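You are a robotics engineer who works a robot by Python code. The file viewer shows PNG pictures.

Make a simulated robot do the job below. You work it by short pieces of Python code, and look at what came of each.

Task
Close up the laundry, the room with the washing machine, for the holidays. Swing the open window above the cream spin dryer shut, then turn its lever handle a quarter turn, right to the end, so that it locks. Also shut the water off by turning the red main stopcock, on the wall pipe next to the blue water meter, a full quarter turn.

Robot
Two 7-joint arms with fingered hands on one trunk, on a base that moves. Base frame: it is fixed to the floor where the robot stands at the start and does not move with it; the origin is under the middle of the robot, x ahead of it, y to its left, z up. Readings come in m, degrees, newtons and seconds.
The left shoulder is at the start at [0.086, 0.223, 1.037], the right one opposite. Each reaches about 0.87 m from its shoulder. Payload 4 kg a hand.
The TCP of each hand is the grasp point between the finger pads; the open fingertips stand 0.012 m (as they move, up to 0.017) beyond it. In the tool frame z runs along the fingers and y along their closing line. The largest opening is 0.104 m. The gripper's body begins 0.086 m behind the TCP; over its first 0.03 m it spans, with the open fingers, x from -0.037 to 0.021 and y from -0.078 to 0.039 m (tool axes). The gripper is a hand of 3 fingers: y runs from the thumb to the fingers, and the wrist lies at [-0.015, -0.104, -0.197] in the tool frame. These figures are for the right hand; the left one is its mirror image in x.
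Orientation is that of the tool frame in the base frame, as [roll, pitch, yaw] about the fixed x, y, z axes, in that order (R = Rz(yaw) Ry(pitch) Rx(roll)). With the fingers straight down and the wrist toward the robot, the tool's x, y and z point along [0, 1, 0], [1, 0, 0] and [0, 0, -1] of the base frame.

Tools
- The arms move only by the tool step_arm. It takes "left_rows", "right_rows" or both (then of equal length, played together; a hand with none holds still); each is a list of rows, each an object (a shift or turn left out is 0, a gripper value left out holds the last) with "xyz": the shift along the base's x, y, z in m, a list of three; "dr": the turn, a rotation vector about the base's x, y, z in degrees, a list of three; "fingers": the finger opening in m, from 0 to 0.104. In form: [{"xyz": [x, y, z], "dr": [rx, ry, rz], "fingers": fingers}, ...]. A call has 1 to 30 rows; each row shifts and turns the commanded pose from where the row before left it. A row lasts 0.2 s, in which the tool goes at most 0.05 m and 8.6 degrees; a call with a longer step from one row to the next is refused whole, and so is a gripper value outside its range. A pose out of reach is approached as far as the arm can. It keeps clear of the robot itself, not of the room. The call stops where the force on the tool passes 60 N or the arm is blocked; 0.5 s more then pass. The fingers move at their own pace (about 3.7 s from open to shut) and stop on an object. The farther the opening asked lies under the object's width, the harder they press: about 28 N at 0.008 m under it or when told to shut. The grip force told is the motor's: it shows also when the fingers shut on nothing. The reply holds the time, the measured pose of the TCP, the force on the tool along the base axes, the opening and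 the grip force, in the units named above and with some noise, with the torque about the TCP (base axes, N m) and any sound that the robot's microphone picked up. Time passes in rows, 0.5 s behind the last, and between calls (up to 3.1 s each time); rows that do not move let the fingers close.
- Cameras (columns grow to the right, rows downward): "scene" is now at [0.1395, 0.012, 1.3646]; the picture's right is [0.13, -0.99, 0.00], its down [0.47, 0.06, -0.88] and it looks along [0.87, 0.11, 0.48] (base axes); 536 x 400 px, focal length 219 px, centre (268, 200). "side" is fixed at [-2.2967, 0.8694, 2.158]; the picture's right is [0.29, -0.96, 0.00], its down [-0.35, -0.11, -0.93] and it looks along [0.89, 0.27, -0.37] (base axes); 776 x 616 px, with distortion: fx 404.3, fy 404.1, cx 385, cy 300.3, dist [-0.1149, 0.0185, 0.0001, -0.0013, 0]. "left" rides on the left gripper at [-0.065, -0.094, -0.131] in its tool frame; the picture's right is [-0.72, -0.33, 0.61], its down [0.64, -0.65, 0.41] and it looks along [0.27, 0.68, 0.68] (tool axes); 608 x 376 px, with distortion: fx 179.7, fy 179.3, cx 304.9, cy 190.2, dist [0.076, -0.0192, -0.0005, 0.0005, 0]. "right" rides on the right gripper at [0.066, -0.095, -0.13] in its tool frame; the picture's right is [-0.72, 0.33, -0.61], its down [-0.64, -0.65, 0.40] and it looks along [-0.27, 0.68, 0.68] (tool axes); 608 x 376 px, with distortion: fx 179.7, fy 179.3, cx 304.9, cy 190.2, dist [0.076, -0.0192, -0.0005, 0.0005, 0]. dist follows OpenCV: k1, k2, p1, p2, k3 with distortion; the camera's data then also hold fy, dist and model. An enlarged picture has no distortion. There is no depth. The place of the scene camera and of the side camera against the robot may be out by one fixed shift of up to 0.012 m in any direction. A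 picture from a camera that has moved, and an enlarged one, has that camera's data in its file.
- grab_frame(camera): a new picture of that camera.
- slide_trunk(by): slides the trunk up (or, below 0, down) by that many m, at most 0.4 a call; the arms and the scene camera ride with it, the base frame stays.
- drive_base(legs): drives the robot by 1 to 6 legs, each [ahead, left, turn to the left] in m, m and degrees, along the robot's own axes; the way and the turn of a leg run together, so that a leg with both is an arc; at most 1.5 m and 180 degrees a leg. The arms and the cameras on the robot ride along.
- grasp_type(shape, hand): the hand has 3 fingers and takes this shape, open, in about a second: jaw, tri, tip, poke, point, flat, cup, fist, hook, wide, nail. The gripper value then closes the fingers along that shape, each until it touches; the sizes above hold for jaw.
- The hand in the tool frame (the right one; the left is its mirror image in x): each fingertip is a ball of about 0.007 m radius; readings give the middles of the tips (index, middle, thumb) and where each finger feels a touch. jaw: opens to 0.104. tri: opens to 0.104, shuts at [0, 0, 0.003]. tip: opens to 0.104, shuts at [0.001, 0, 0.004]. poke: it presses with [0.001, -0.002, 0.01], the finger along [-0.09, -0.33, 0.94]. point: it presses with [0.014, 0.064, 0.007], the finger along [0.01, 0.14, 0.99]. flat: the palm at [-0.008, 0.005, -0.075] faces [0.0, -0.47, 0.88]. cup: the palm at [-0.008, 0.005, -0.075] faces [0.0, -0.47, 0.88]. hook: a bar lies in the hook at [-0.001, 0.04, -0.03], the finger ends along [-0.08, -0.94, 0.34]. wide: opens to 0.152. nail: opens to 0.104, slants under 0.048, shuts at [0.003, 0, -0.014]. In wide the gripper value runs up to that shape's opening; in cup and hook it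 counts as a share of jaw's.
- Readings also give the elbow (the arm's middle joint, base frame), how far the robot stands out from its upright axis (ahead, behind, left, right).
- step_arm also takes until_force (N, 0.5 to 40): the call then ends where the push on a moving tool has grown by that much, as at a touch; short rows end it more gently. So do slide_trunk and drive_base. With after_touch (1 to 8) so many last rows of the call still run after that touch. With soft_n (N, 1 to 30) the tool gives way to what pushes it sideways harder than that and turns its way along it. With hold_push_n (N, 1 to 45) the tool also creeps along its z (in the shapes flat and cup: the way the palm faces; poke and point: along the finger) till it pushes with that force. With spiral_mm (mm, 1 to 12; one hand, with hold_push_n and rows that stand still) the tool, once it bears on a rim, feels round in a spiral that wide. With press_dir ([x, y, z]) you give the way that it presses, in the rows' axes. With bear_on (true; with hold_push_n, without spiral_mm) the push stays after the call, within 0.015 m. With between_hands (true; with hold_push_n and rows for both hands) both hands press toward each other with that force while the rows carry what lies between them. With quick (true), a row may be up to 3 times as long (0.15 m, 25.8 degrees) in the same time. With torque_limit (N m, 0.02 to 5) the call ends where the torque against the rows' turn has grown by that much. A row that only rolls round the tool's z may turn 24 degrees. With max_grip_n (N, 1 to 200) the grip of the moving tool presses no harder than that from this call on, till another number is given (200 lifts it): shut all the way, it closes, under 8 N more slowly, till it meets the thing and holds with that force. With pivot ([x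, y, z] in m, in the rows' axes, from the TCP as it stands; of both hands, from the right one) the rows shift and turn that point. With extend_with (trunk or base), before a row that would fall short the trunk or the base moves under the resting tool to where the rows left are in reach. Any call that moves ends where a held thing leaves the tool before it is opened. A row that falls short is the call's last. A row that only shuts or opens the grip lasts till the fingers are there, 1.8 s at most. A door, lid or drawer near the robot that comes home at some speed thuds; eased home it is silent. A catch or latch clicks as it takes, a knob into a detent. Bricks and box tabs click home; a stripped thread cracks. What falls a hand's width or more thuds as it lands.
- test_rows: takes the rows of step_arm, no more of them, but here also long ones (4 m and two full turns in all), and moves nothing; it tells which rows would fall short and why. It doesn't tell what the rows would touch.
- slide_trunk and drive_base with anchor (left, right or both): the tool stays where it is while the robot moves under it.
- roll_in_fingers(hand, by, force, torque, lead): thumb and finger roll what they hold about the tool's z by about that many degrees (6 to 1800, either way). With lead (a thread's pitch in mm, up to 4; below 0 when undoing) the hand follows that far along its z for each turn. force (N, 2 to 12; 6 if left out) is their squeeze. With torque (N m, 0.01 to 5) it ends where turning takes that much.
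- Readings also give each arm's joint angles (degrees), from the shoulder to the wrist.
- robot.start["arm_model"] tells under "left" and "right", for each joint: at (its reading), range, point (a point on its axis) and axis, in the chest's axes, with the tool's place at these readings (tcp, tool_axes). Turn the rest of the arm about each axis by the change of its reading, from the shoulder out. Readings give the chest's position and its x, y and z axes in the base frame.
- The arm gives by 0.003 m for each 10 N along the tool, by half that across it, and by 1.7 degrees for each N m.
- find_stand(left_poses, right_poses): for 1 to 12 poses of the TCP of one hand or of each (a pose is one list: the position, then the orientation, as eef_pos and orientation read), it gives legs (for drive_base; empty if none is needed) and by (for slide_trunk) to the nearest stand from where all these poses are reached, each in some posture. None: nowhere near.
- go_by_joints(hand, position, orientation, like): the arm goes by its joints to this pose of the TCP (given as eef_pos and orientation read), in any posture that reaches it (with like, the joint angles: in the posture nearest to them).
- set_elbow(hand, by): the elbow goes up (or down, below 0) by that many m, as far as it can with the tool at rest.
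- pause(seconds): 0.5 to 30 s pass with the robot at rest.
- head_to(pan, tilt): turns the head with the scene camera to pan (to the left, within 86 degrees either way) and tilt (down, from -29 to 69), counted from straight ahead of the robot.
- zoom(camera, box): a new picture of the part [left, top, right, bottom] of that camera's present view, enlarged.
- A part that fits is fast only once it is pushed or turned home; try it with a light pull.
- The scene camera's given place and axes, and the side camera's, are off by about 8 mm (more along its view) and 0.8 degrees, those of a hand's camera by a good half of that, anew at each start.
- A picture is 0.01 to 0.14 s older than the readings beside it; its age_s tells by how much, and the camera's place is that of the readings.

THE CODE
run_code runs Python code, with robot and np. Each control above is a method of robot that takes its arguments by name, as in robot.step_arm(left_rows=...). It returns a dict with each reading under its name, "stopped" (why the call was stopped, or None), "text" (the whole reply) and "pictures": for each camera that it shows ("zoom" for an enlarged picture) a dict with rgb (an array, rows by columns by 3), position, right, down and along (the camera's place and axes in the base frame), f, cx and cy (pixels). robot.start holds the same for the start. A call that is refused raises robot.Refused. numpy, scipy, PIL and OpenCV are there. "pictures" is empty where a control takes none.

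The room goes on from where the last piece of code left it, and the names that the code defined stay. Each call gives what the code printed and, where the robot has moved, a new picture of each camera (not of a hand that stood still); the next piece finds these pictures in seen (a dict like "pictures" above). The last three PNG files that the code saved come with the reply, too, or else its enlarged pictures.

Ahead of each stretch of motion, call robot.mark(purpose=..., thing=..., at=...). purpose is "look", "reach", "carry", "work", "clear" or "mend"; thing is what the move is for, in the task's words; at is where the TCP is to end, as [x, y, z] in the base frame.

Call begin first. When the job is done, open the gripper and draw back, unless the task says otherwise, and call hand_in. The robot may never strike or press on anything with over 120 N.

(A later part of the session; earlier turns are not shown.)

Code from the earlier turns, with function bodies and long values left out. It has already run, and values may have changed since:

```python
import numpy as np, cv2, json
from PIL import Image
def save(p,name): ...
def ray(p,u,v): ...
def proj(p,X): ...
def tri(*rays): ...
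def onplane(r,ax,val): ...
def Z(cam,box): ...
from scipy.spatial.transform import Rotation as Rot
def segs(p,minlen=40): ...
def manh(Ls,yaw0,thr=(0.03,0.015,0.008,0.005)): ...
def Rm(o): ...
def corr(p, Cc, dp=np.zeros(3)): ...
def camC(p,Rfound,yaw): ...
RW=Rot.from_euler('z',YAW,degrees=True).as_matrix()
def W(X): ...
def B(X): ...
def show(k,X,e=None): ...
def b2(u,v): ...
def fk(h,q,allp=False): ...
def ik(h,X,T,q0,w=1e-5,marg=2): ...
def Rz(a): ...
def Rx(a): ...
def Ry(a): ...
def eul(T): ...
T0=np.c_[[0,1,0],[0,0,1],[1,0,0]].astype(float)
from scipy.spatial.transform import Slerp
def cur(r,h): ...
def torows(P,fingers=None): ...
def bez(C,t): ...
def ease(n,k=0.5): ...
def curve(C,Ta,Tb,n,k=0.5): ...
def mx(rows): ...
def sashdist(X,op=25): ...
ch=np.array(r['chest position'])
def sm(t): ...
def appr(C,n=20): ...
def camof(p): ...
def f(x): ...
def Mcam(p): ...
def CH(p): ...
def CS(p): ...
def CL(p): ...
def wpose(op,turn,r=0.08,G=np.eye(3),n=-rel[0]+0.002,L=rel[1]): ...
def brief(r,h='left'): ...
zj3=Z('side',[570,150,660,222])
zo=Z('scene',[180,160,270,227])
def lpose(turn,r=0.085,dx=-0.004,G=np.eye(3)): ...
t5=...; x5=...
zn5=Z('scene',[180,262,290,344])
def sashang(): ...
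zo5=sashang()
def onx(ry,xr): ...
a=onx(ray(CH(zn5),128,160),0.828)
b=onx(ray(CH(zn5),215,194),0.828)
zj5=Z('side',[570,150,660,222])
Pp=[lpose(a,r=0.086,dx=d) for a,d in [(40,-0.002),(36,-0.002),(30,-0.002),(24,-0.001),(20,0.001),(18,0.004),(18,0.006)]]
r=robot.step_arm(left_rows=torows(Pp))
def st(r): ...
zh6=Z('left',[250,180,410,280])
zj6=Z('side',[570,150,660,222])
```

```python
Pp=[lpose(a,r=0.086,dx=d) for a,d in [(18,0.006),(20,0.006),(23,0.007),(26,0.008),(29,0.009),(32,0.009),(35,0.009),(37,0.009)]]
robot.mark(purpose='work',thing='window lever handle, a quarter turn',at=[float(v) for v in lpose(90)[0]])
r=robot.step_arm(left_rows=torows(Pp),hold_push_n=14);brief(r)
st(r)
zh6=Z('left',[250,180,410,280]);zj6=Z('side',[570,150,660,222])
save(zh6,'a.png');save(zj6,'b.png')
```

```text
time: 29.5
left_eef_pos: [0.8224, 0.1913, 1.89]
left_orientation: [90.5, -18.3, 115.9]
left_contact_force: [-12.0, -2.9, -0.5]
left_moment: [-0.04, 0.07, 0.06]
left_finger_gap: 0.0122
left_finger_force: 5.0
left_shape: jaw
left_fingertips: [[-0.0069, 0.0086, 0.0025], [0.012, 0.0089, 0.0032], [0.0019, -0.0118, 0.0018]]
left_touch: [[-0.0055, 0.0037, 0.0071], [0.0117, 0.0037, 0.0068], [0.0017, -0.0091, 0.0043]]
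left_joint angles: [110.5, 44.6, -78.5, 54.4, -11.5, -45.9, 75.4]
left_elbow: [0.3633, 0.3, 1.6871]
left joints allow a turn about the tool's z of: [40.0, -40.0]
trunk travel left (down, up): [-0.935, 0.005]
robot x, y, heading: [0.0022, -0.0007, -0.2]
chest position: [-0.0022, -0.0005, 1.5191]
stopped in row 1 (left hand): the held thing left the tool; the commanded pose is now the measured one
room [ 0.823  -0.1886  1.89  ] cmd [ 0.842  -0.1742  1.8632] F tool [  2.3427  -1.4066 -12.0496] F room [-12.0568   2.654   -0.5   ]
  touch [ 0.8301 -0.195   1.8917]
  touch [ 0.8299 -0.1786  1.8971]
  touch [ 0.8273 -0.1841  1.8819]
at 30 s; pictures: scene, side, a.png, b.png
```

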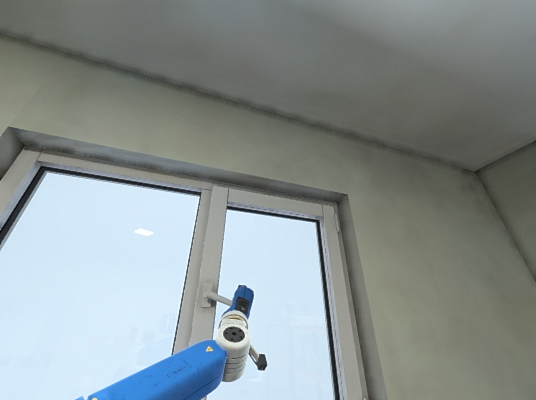

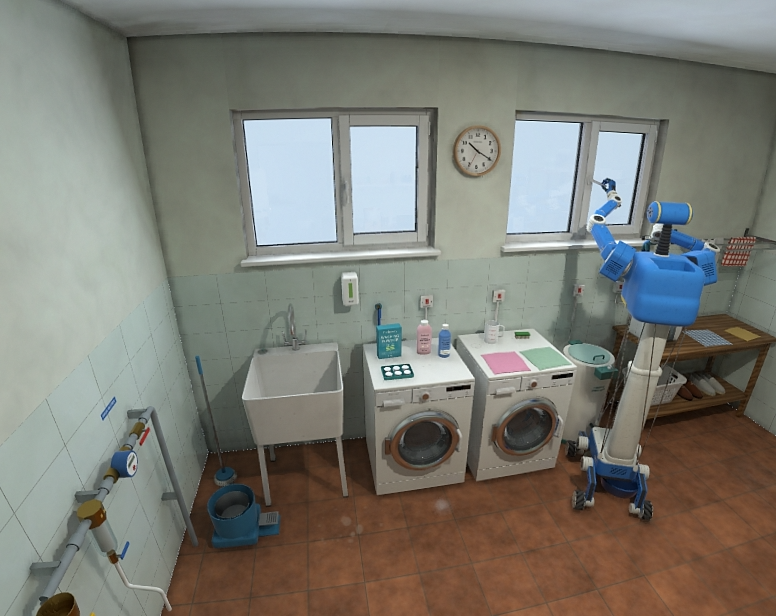

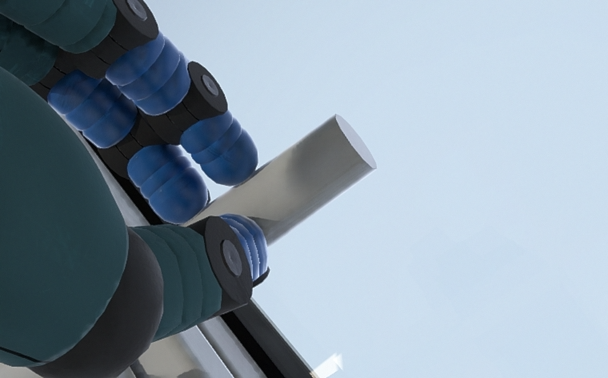

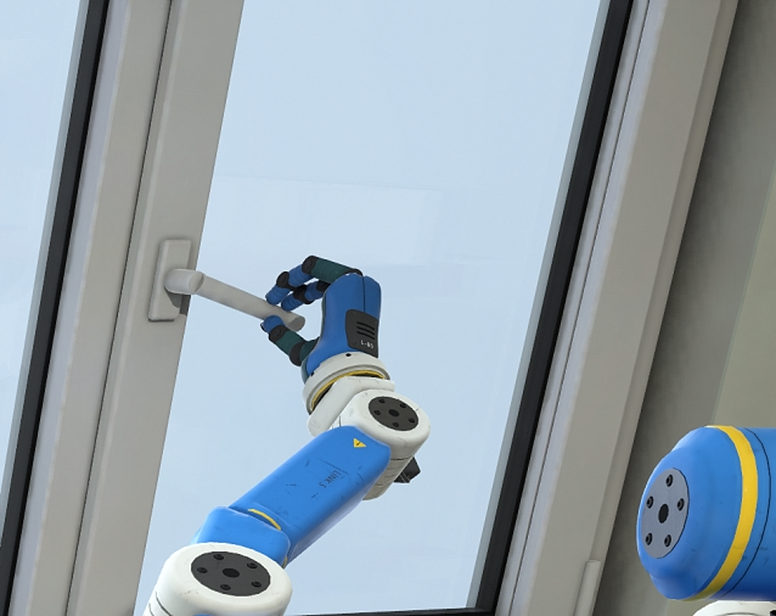

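```python
Pp=[lpose(a,r=0.086,dx=d) for a,d in [(18,0.004),(20,0.005),(23,0.007),(26,0.008),(29,0.009),(32,0.009),(35,0.009),(37,0.009)]]
r=robot.step_arm(left_rows=torows(Pp),hold_push_n=13);brief(r)
st(r)
zh6=Z('left',[250,180,410,280]);zj6=Z('side',[570,150,660,222])
save(zh6,'a.png');save(zj6,'b.png')
```

```text
time: 31.3
left_eef_pos: [0.8205, 0.1931, 1.8828]
left_orientation: [88.5, -31.1, 116.2]
left_contact_force: [-4.6, -4.6, 7.3]
left_moment: [0.0, -0.13, -0.07]
left_finger_gap: 0.0116
left_finger_force: 5.2
left_shape: jaw
left_fingertips: [[-0.0065, 0.0143, 0.0028], [0.0114, 0.012, 0.0046], [-0.0009, -0.0092, 0.002]]
left_touch: [[-0.0073, 0.011, 0.0066], [0.009, 0.0091, 0.0087], [-0.0001, -0.0038, 0.007]]
left_joint angles: [111.1, 49.9, -81.0, 59.6, -9.2, -38.6, 65.9]
left_elbow: [0.3549, 0.3288, 1.6933]
left joints allow a turn about the tool's z of: [40.0, -60.0]
trunk travel left (down, up): [-0.935, 0.005]
robot x, y, heading: [0.0021, -0.0007, -0.2]
chest position: [-0.0002, -0.0037, 1.5192]
stopped in row 7 (left hand): the held thing left the tool; the commanded pose is now the measured one
room [ 0.8221 -0.1861  1.8828] cmd [ 0.842  -0.1742  1.8632] F tool [ 1.9756  7.4923 -5.9642] F room [-6.151  -2.1179  7.3   ]
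  touch [ 0.8285 -0.1981  1.8886]
  touch [ 0.8306 -0.1832  1.8954]
  touch [ 0.8292 -0.1843  1.8797]
at 31 s; pictures: scene, left, side, a.png, b.png
```

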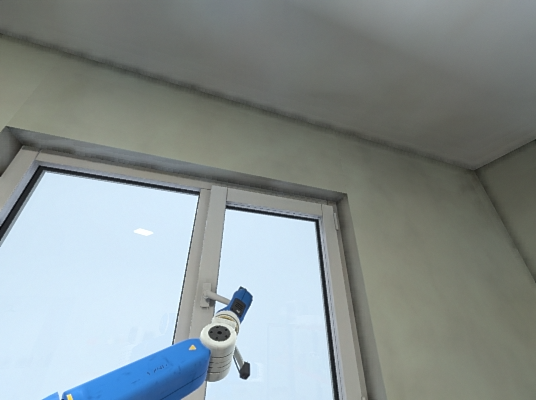

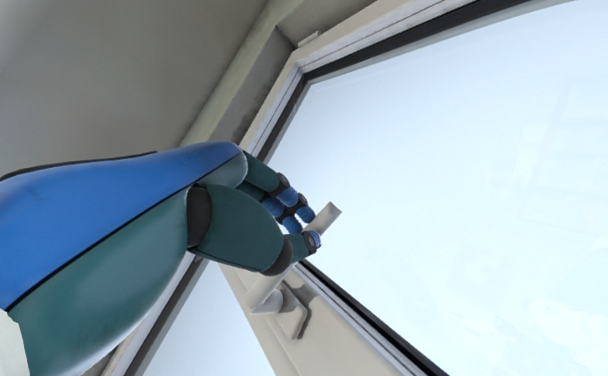

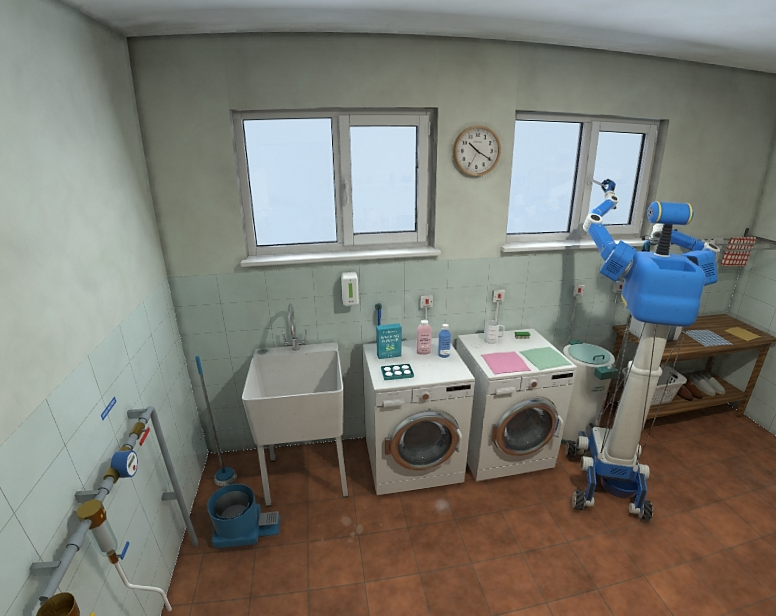

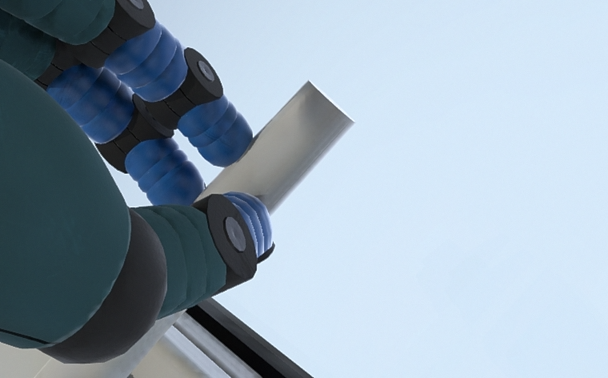

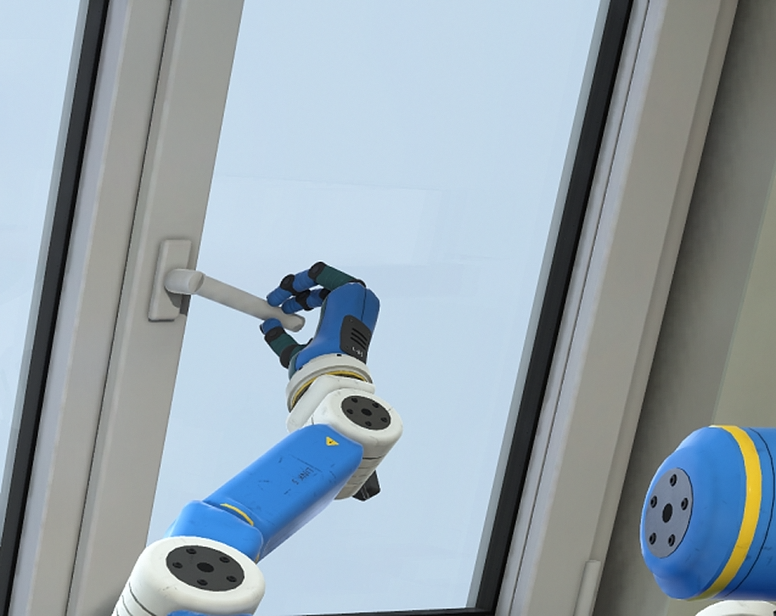

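```python
x6,t6=cur(r,'left')
HUB=np.array([0.835,-0.1055,1.915])
def kpose(turn,lead,dx,r=0.092):
    return B(HUB+np.array([dx,0,0])+Rx(turn)@np.array([0,-r,-lead])),RW@Rx(turn)@T0
xa=B([0.8324,-0.1846,1.877]);xg,tg=kpose(18.5,0.002,-0.0085)
Pp=curve([xa,xg],t6,tg,4)
robot.mark(purpose='mend',thing='window lever handle',at=[float(v) for v in xg])
r=robot.step_arm(left_rows=torows(Pp,0.022));brief(r);st(r)
zh6=Z('left',[250,180,410,280]);zn6=Z('scene',[180,262,290,344])
```

```text
time: 32.5
left_eef_pos: [0.8251, 0.1909, 1.8827]
left_orientation: [91.0, -18.4, 116.1]
left_contact_force: [-0.6, 0.3, 0.5]
left_moment: [-0.01, -0.03, 0.0]
left_finger_gap: 0.0213
left_finger_force: 0.1
left_shape: jaw
left_fingertips: [[-0.0056, 0.019, 0.004], [0.0113, 0.0171, 0.0038], [-0.0014, -0.0136, 0.002]]
left_joint angles: [109.4, 45.4, -76.1, 56.8, -11.5, -47.5, 73.0]
left_elbow: [0.3636, 0.3059, 1.682]
left joints allow a turn about the tool's z of: [40.0, -50.0]
trunk travel left (down, up): [-0.935, 0.005]
robot x, y, heading: [0.0022, -0.0008, -0.2]
chest position: [0.0046, -0.0002, 1.5189]
room [ 0.8253 -0.1901  1.8827] cmd [ 0.8265 -0.1921  1.8839] F tool [ 0.6639  0.2989 -0.4121] F room [-0.4078  0.5327  0.5   ]
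at 33 s; pictures: scene, left, side, 140_zoom.png, 141_zoom.png
```

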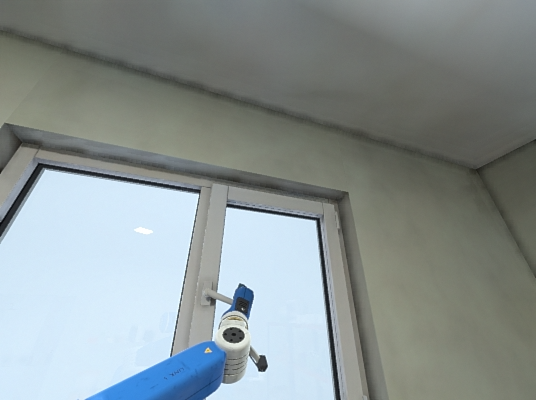

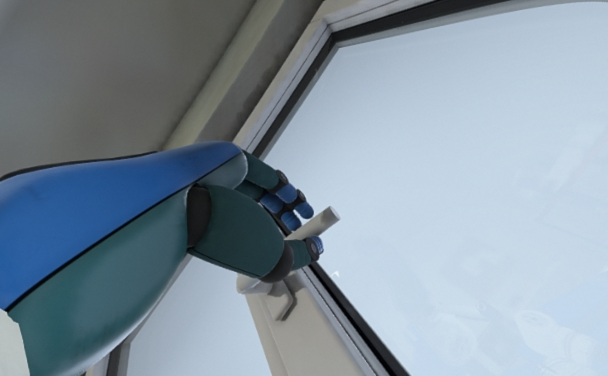

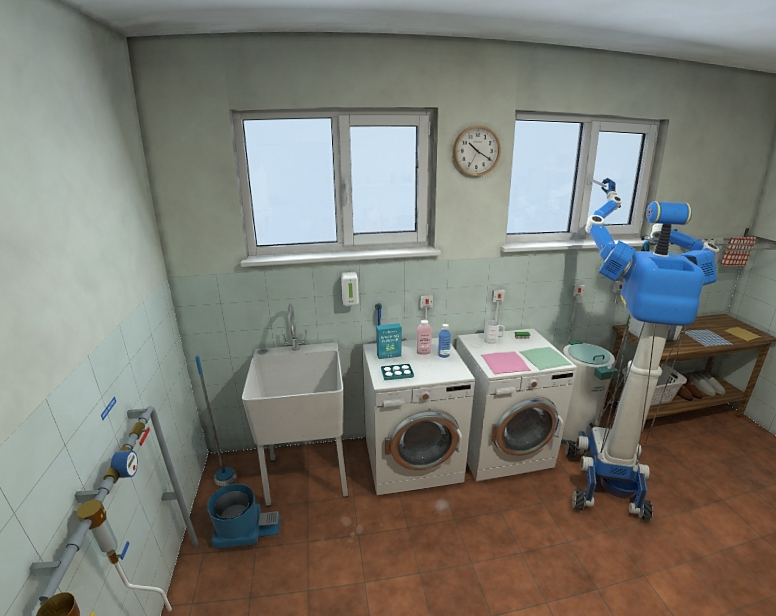

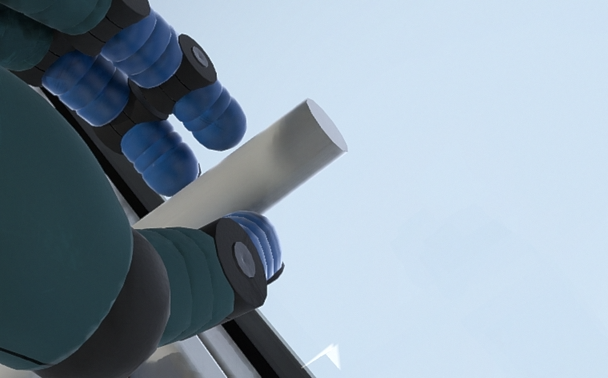

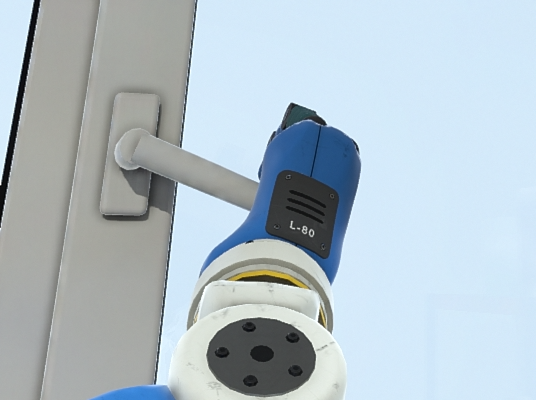

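```python
a=onx(ray(CH(zn6),141,150),0.832);b=onx(ray(CH(zn6),252,195),0.832);print(a,b,np.degrees(np.arctan2(a[2]-b[2],a[1]-b[1])))
K=[(18.5,0.002,-0.0085),(18.5,0.005,-0.0075)]+[(18.5,0.005+0.033*s,-0.0075+0.027*s) for s in np.linspace(0,1,7)[1:]]
Pp=[kpose(*k) for k in K]
rows=torows(Pp)
print(robot.test_rows(left_rows=rows+torows([kpose(a,0.038,0.0195) for a in np.linspace(18.5,95,16)]))['text'])
robot.mark(purpose='work',thing='window lever handle, a quarter turn',at=[float(v) for v in kpose(90,0,-0.008)[0]])
r=robot.step_arm(left_rows=rows);brief(r);st(r)
zh6=Z('left',[250,180,410,280]);zn6=Z('scene',[180,262,290,344]);zj6=Z('side',[570,150,660,222])
```

```text
[ 0.832  -0.1089  1.9144] [ 0.832  -0.1775  1.8918] 18.245866395613973
every row is in reach
left fingertips at the last pose, as now bent (base frame): [[0.806, 0.307, 1.819], [0.805, 0.308, 1.836], [0.789, 0.335, 1.827]]
time: 34.5
left_eef_pos: [0.827, 0.1947, 1.8706]
left_orientation: [88.8, -18.4, 116.4]
left_contact_force: [-6.2, -11.1, 24.8]
left_moment: [0.2, -0.29, -0.07]
left_finger_gap: 0.0258
left_finger_force: 0.0
left_shape: jaw
left_fingertips: [[-0.0056, 0.0227, 0.0048], [0.0111, 0.0249, 0.0049], [0.0001, -0.0191, 0.0029]]
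left_touch: [[-0.0055, 0.0198, 0.0063], [0.0112, 0.0215, 0.0061], -]
left_joint angles: [106.9, 45.6, -77.7, 54.8, -17.6, -45.5, 80.2]
left_elbow: [0.3725, 0.31, 1.67]
left joints allow a turn about the tool's z of: [50.0, -40.0]
trunk travel left (down, up): [-0.935, 0.005]
robot x, y, heading: [0.002, -0.0009, -0.2]
chest position: [-0.0084, -0.0105, 1.5188]
room [ 0.8287 -0.1875  1.8706] cmd [ 0.8545 -0.1807  1.8498] F tool [ 1.0098 26.0143 -9.9462] F room [-10.4384  -7.2587  24.8   ]
  touch [ 0.8346 -0.199   1.8878]
  touch [ 0.8343 -0.1837  1.8947]
at 35 s; pictures: scene, right, left, side, 145_zoom.png, 146_zoom.png, 147_zoom.png
```

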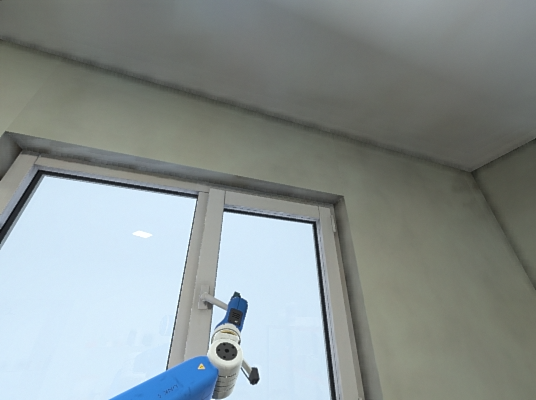

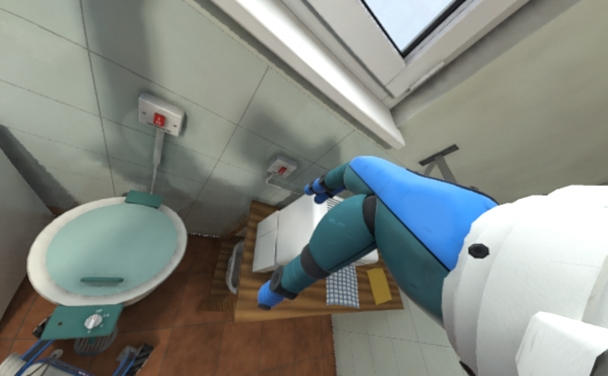

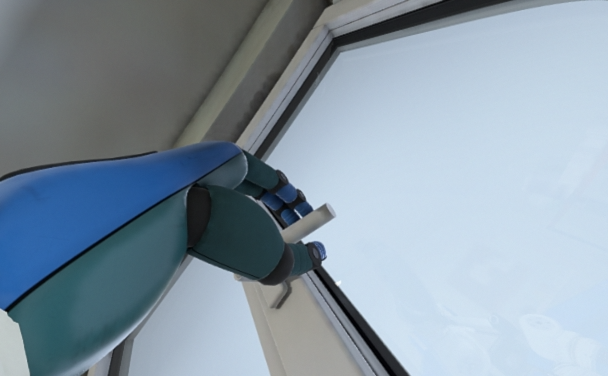

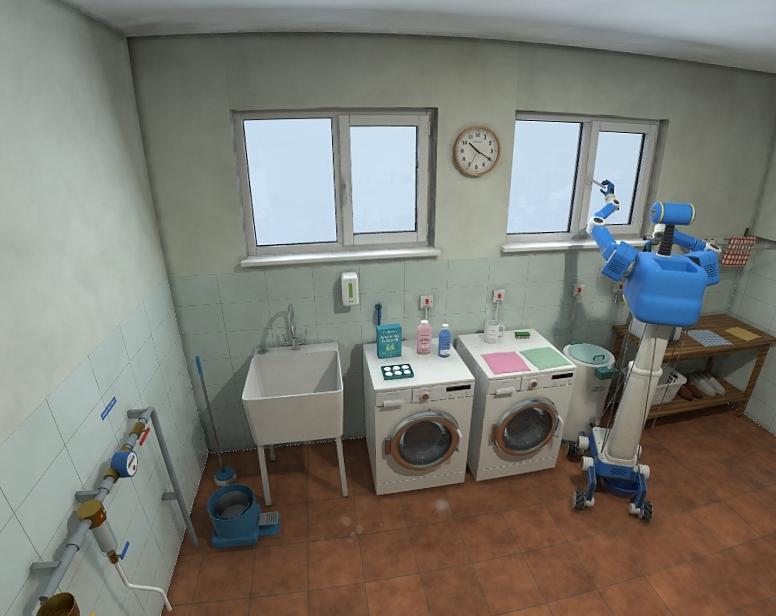

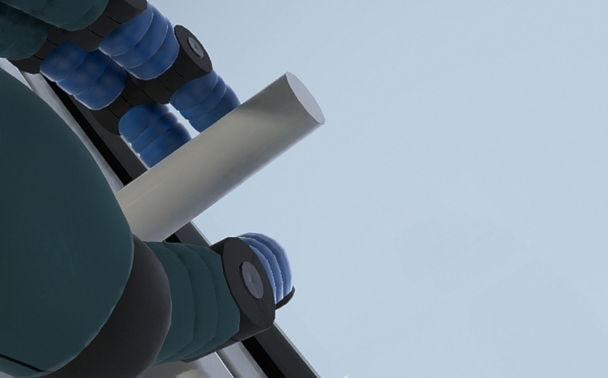

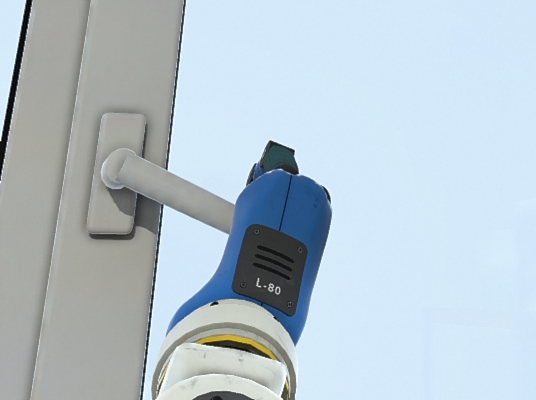

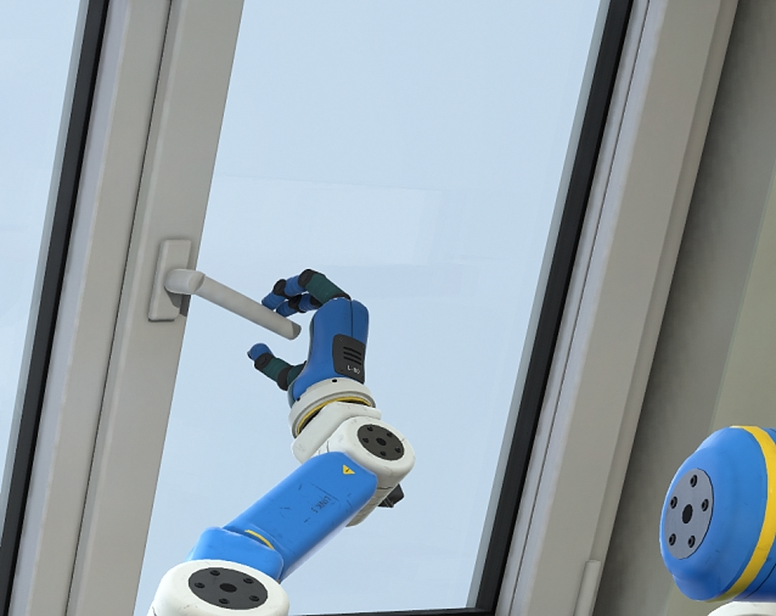

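```python
def cpose(th,hand=None,r=0.092,ex=0.0):
    c,s_=np.cos(np.radians(th)),np.sin(np.radians(th))
    p=HUB+Rx(th)@np.array([0,-r,-0.011-ex])+np.array([0.0075+0.0125*c,0.027*s_,-(0.018*c+0.005)])
    return B(p),RW@Rx(th if hand is None else hand)@T0
Pp=[cpose(21,18.5),cpose(23,21.5),cpose(27,26.5)]+[cpose(a) for a in (32,37,42,47,52,56)]
r=robot.step_arm(left_rows=torows(Pp));brief(r);st(r)
zh6=Z('left',[250,180,410,280]);zj6=Z('side',[570,150,660,222])
```

```text
time: 37.2
left_eef_pos: [0.8115, 0.2304, 1.8322]
left_orientation: [89.3, -56.0, 116.0]
left_contact_force: [2.5, -18.0, 17.6]
left_moment: [0.11, -0.12, -0.06]
left_finger_gap: 0.0227
left_finger_force: 0.0
left_shape: jaw
left_fingertips: [[-0.006, 0.0181, 0.0035], [0.0109, 0.0189, 0.0038], [0.0001, -0.0191, 0.0029]]
left_touch: [[-0.0047, 0.014, 0.0043], [0.0109, 0.0146, 0.0034], -]
left_joint angles: [116.1, 63.0, -95.6, 70.4, 2.5, -24.5, 48.7]
left_elbow: [0.3094, 0.3843, 1.7087]
left joints allow a turn about the tool's z of: [30.0, -120.0]
trunk travel left (down, up): [-0.935, 0.005]
robot x, y, heading: [0.0022, -0.0008, -0.2]
chest position: [-0.0004, -0.0171, 1.5196]
room [ 0.8304 -0.1487  1.8322] cmd [ 0.8495 -0.1254  1.8175] F tool [ 4.9314 24.2299 -5.3481] F room [ -5.6437 -17.2742  17.6   ]
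  touch [ 0.8345 -0.1629  1.8362]
  touch [ 0.8336 -0.1547  1.8494]
at 37 s; pictures: scene, right, left, side, 150_zoom.png, 151_zoom.png
```

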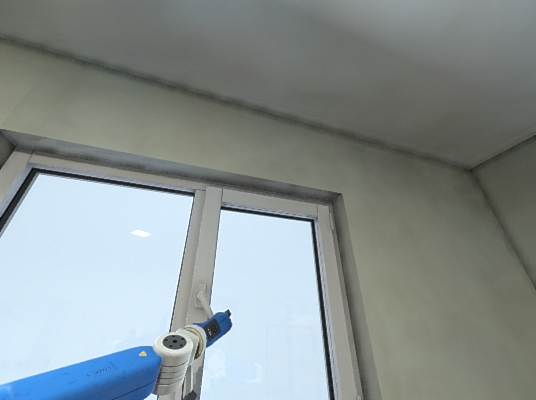

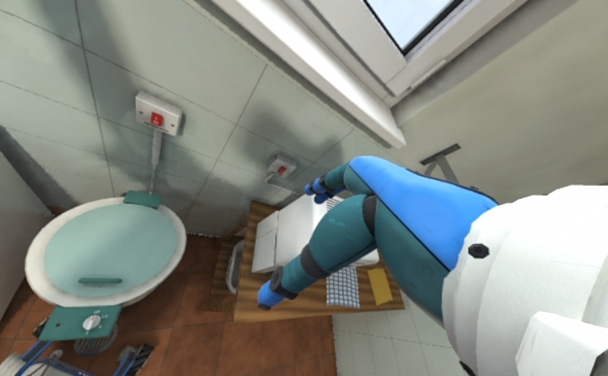

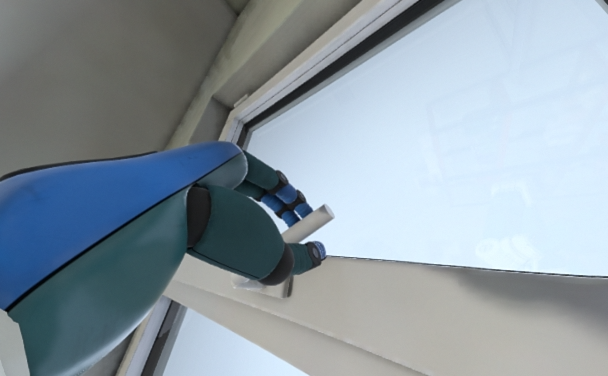

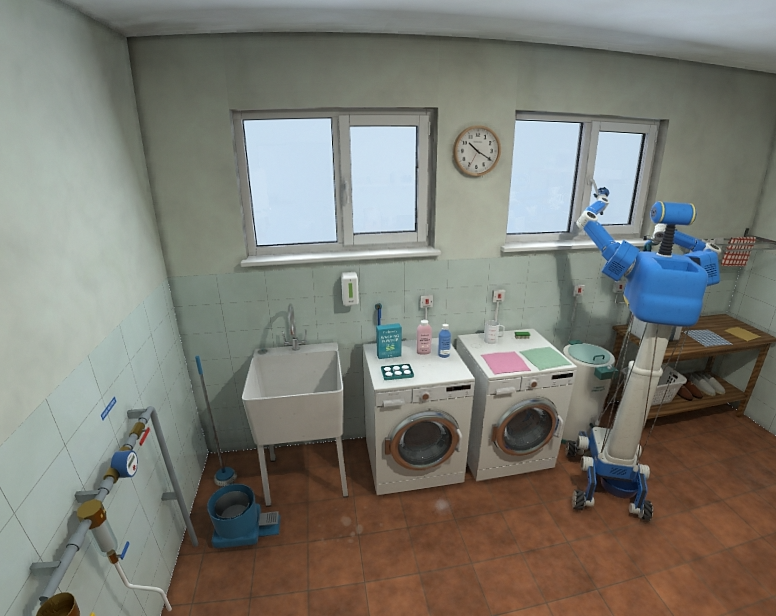

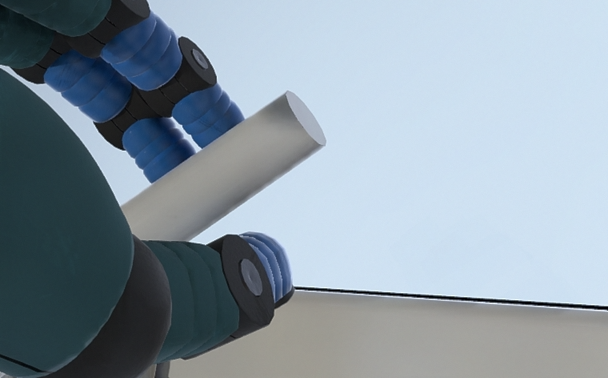

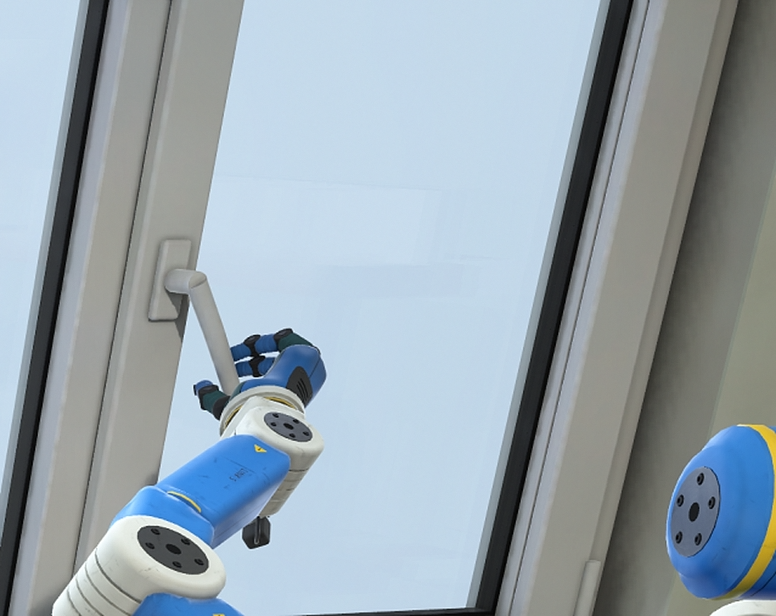

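```python
def cpose2(a,ex=0):
    x,t=cpose(a,ex=ex);s_=(a-56)/34
    return x+B([-0.002*s_,0,0.003*s_]),t
Pp=[cpose2(a) for a in (56,59,64,69,74,79,83,87,90)]+[cpose2(90,0.003)]
r=robot.step_arm(left_rows=torows(Pp));brief(r);st(r)
zh6=Z('left',[210,170,410,295]);zj6=Z('side',[570,150,660,222]);zn6=Z('scene',[160,270,260,345])
```

```text
time: 39.6
left_eef_pos: [0.7898, 0.2762, 1.8211]
left_orientation: [-101.1, -88.9, -53.3]
left_contact_force: [8.3, -26.8, -0.4]
left_moment: [0.09, 0.04, -0.16]
left_finger_gap: 0.0225
left_finger_force: 0.0
left_shape: jaw
left_fingertips: [[-0.0061, 0.0201, 0.0056], [0.0129, 0.0184, 0.0042], [0.0001, -0.0191, 0.0029]]
left_touch: [[-0.0051, 0.0147, 0.004], [0.0122, 0.0144, 0.0038], -]
left_joint angles: [146.7, 59.5, -145.8, 69.2, -4.0, 3.1, 60.1]
left_elbow: [0.2367, 0.3517, 1.7998]
left joints allow a turn about the tool's z of: [0.0, -200.0]
trunk travel left (down, up): [-0.935, 0.005]
robot x, y, heading: [0.0021, -0.0009, -0.2]
chest position: [0.0087, -0.0218, 1.5177]
heard: thud
room [ 0.8309 -0.098   1.8211] cmd [ 0.8405 -0.0645  1.821 ] F tool [ 0.1078 27.7582 -4.0941] F room [ -4.2884 -27.7262  -0.4   ]
  touch [ 0.8348 -0.1126  1.8157]
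  touch [ 0.8347 -0.1126  1.833 ]
at 40 s; pictures: scene, right, left, side, 154_zoom.png, 155_zoom.png, 156_zoom.png
```

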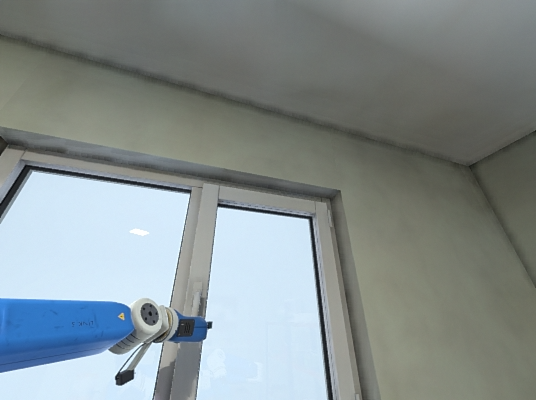

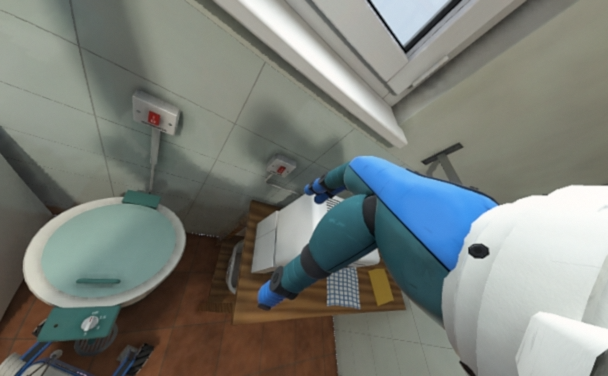

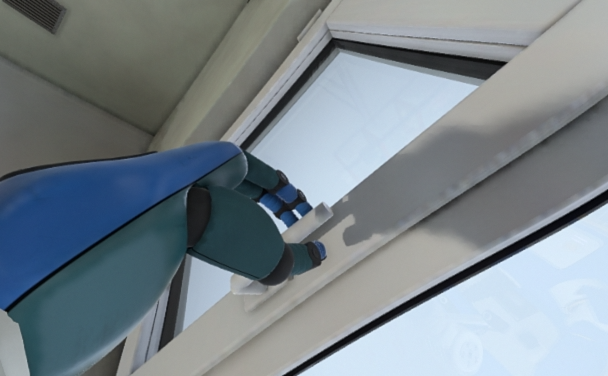

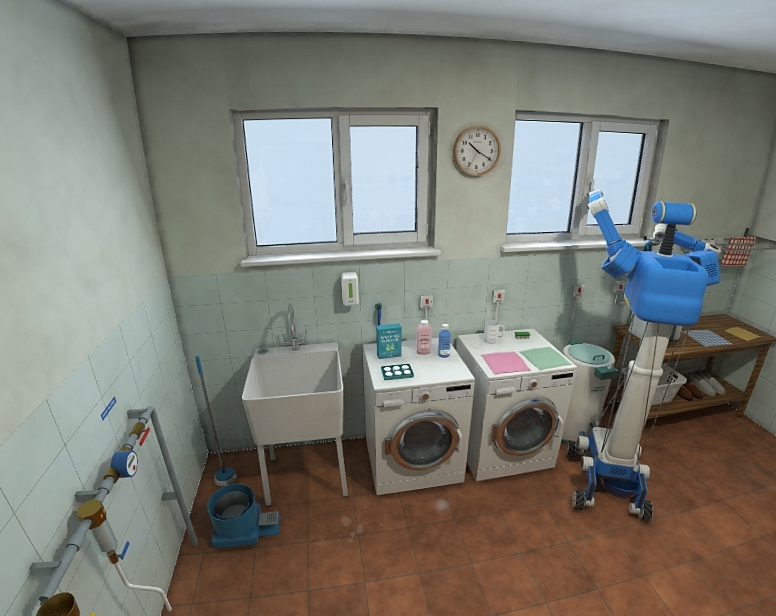

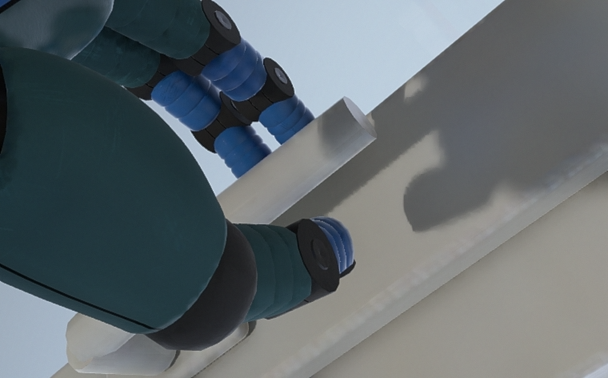

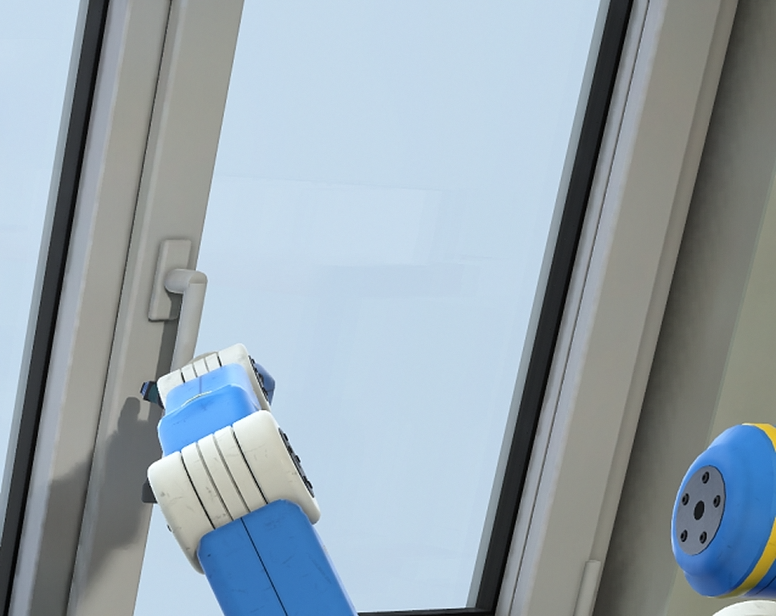

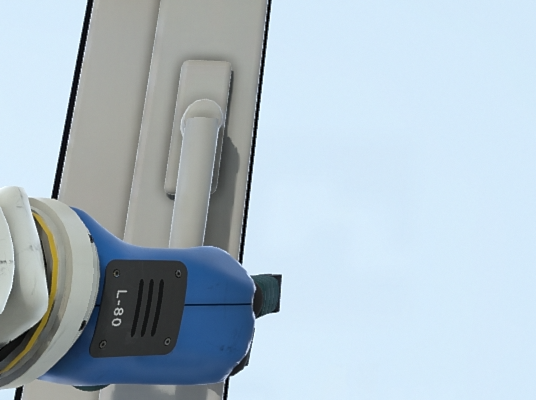

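```python
P_=CH(zn6)
g=cv2.cvtColor(zn6['rgb'],cv2.COLOR_RGB2GRAY)
for x1_,y1_,x2_,y2_ in cv2.createLineSegmentDetector().detect(g)[0].reshape(-1,4):
    if abs(y2_-y1_)>45 and 60<x1_<280 and max(y1_,y2_)<270:
        if y1_>y2_: x1_,y1_,x2_,y2_=x2_,y2_,x1_,y1_
        a=onx(ray(P_,x1_,y1_),0.834);b=onx(ray(P_,x2_,y2_),0.834)
        print(np.round([x1_,y1_,x2_,y2_]),a,round(np.degrees(np.arctan2(a[2]-b[2],a[1]-b[1])),1))
a=onx(ray(P_,202,125),0.834);b=onx(ray(P_,186.5,243),0.834);print(a,b,np.degrees(np.arctan2(a[2]-b[2],a[1]-b[1])))
sashang()
zs1=Z('side',[100,400,190,472]);zs2=Z('side',[0,380,290,610]);zs3=Z('side',[545,330,725,473])
save(zs1,'a.png');save(zs2,'b.png');save(zs3,'c.png')
```

```text
[271.   1. 241. 264.] [ 0.834  -0.1355  1.9801] 90.0
[ 92.   0.  57. 198.] [ 0.834  -0.0398  1.9753] 90.0
[182. 137. 168. 246.] [ 0.834  -0.0969  1.907 ] 89.5
[219. 126. 203. 243.] [ 0.834  -0.1155  1.913 ] 90.5
[230.  66. 225. 115.] [ 0.834  -0.1171  1.9439] 88.1
[181.  62. 163. 187.] [ 0.834  -0.0912  1.945 ] 90.1
[235.  69. 226. 134.] [ 0.834  -0.1204  1.9422] 90.8
[160.   0. 123. 238.] [ 0.834  -0.0749  1.977 ] 90.0
[224. 127. 217. 189.] [ 0.834  -0.1184  1.9124] 90.1
[239. 154. 227. 250.] [ 0.834  -0.1278  1.8989] 90.5
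[176.  64. 158. 185.] [ 0.834  -0.0884  1.9437] 89.9
[ 0.834  -0.1065  1.9131] [ 0.834  -0.1065  1.8565] 89.94794431664833
[(-0.1, 421), (-0.0, 102), (0.0, 274), (0.0, 279), (-0.0, 280), (0.0, 420), (0.0, 481), (0.1, 276)]
[(-0.2, 105), (-0.1, 107), (0.0, 307), (0.0, 309), (0.0, 310), (0.0, 312), (0.0, 312), (-0.0, 409), (0.0, 479), (0.0, 541), (0.1, 297), (0.6, 94)]
at 40 s; pictures: a.png, b.png, c.png
```

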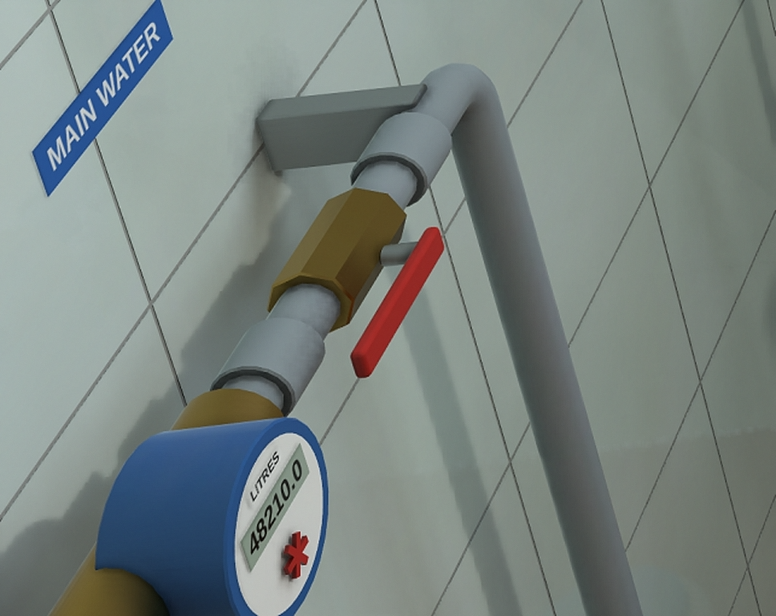

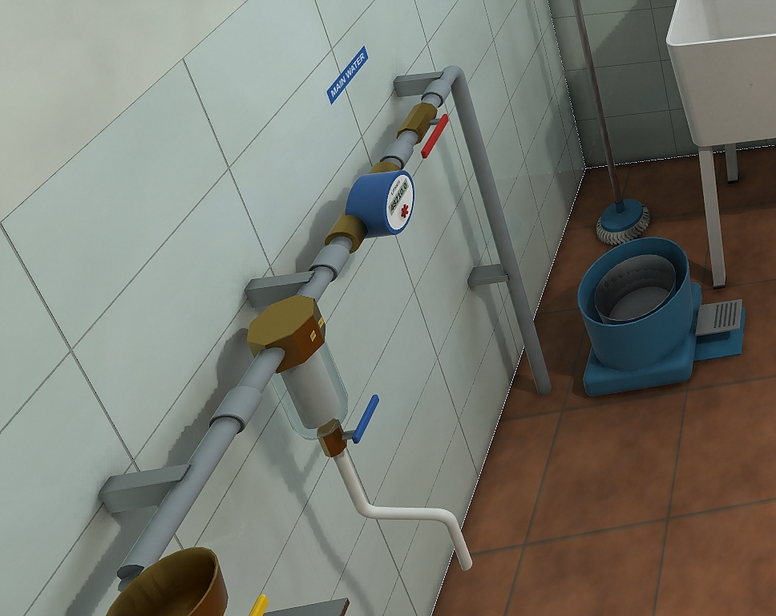

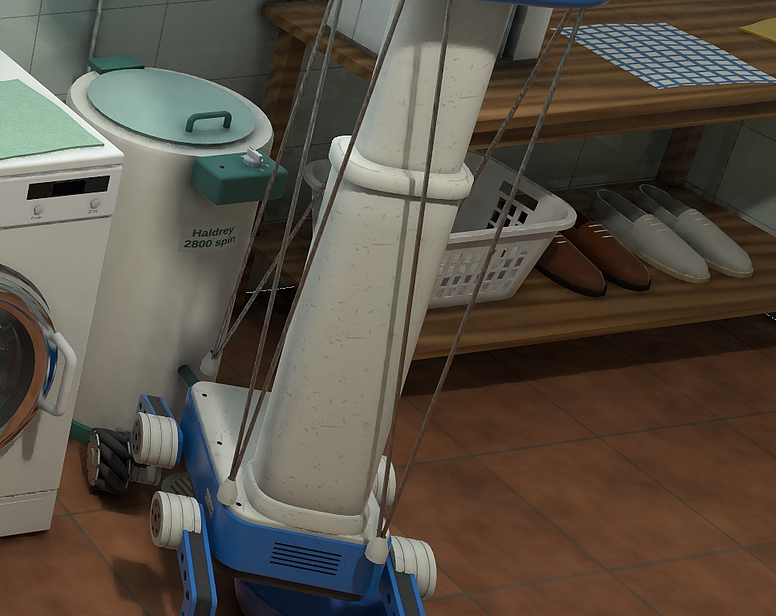

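```python
def ony(ry,yr):
    o,d=ry;o=W(o);d=W(d);return o+d*(yr-o[1])/d[1]
Zs2=CS(zs2);Zs1=CS(zs1)
for uv in [(584,168),(520,360),(440,590)]: print('wall foot',W(onplane(ray(Zs2,*uv),2,0)))
pf=W(onplane(ray(Zs2,544,389),2,0));print('pipe foot',pf)
print('valve',ony(ray(Zs1,340,255),pf[1]),'elbow',ony(ray(Zs1,460,92),pf[1]))
for yy in (pf[1]-0.04,pf[1]-0.05): print('lever',ony(ray(Zs1,428,252),yy),ony(ray(Zs1,361,363),yy))
print('filter',ony(ray(Zs2,288,335),pf[1]),'blue',ony(ray(Zs2,366,420),pf[1]-0.04),'drain',ony(ray(Zs2,445,513),pf[1]),ony(ray(Zs2,466,567),pf[1]))
for uv in [(587,396),(690,382),(743,353)]: print('bucket',W(onplane(ray(Zs2,*uv),2,0)))
xc,tc=Pp[-1]
xu=B([0.829,-0.1055,1.821])
rel_=[(xc,tc),(xc+(xu-xc)*0.2,tc),(xc+(xu-xc)*0.55,tc),(xc+(xu-xc)*0.85,tc),(xu+B([-0.004,0,0]),tc)]
xe=np.array([0.52,0.20,1.55]);te=T0.copy()
ret=curve([rel_[-1][0],xu+B([-0.16,0,0]),[0.55,0.20,1.70],xe],tc,te,17,0.35)
ret=[(x,Slerp([0,1],Rot.from_matrix([tc,te]))(0.5*sm((i-1)/16)+0.5*np.clip((i-1)/16,0,1)).as_matrix()) for i,(x,_) in enumerate(ret)]
rowsR=torows(rel_+ret[1:],0.05);print(len(rowsR),mx(rowsR))
print(robot.test_rows(left_rows=rowsR)['text'])
q=np.array(r['left_joint angles'])
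for x,t in ret:
    q,e=ik('left',x-ch,t,q);J=fk('left',q,True)[2]
    print(np.round(W(x),3),np.round(q),np.round(J[3]+ch,2),round(e,4))
```

```text
wall foot [0.8139 2.7431 0.    ]
wall foot [0.1095 2.7361 0.    ]
wall foot [-0.4115  2.7379  0.    ]
pipe foot [0.014  2.6499 0.    ]
valve [-0.1614  2.6499  0.9988] elbow [0.0085 2.6499 0.9847]
lever [-0.15    2.6099  0.9854] [-0.2429  2.6099  0.9864]
lever [-0.1687  2.5999  0.9995] [-0.2604  2.5999  1.0005]
filter [-0.6159  2.6499  0.9891] blue [-0.595   2.6099  0.7627] drain [-0.4494  2.6499  0.2922] [-0.4473  2.6499  0.1167]
bucket [-0.0246  2.5363  0.    ]
bucket [-0.0318  2.2828  0.    ]
bucket [0.0269 2.1545 0.    ]
21 (np.float64(0.028215306314951415), np.float64(7.235176679916752))
left hand would fall short: row 15 (row 15: joint 5, 7 at its end (1 is at the shoulder); short by 0.03 m and 7.0 degrees; another posture of the arm reaches the last pose; with extend_with the robot looks for a place from which the rows are in reach)
left fingertips at the last pose, as now bent (base frame): [[0.527, 0.192, 1.57], [0.526, 0.21, 1.569], [0.524, 0.198, 1.531]]
[ 0.825 -0.105  1.821] [ 146.   55. -145.   69.  -86.    2.  145.] [0.25 0.33 1.81] 0.0003
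[ 0.806 -0.105  1.82 ] [ 143.   62. -132.   75. -110.   10.  160.] [0.24 0.36 1.79] 0.0
[ 0.785 -0.104  1.818] [ 141.   67. -124.   81. -122.   16.  169.] [0.24 0.39 1.78] 0.0
[ 0.762 -0.103  1.814] [ 132.   74. -107.   88. -129.   24.  170.] [0.24 0.42 1.75] 0.0
[ 0.739 -0.101  1.807] [ 116.   78.  -84.   95. -134.   32.  170.] [0.25 0.45 1.71] 0.0
[ 0.716 -0.098  1.797] [  96.   78.  -57.  102. -139.   40.  170.] [0.27 0.46 1.65] 0.0
[ 0.693 -0.094  1.785] [  78.   73.  -35.  108. -144.   47.  170.] [0.28 0.47 1.6 ] 0.0
[ 0.671 -0.089  1.77 ] [  66.   65.  -19.  114. -149.   53.  170.] [0.3  0.46 1.54] 0.0
[ 0.651 -0.084  1.752] [  57.   56.   -9.  121. -155.   57.  170.] [0.32 0.44 1.48] 0.0
[ 0.633 -0.079  1.731] [  50.   46.   -2.  127. -160.   59.  170.] [0.32 0.42 1.43] 0.0
[ 0.616 -0.074  1.709] [  47.   13.   13.  132. -162.   65.  143.] [0.34 0.27 1.34] 0.0026
[ 0.602 -0.069  1.686] [  51.  -19.   29.  137. -162.   69.  115.] [0.31 0.1  1.34] 0.0022
[ 0.589 -0.064  1.661] [  43.  -21.   25.  141. -161.   62.  121.] [0.28 0.1  1.31] 0.0
[ 0.579 -0.059  1.637] [  29.  -10.   14.  142. -162.   49.  140.] [0.25 0.16 1.25] 0.0028
[ 0.57  -0.056  1.613] [  20.   -8.   10.  142. -162.   38.  147.] [0.21 0.18 1.23] 0.0078
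[ 0.564 -0.052  1.59 ] [  13.   -8.    6.  142. -162.   29.  151.] [0.17 0.18 1.22] 0.0083
[ 0.559 -0.05   1.569] [   7.   -8.    3.  142. -162.   23.  154.] [0.14 0.18 1.21] 0.0058
[ 0.555 -0.048  1.55 ] [   2.   -9.    1.  142. -162.   18.  156.] [0.11 0.18 1.2 ] 0.0019
at 40 s; pictures: scene, side
```

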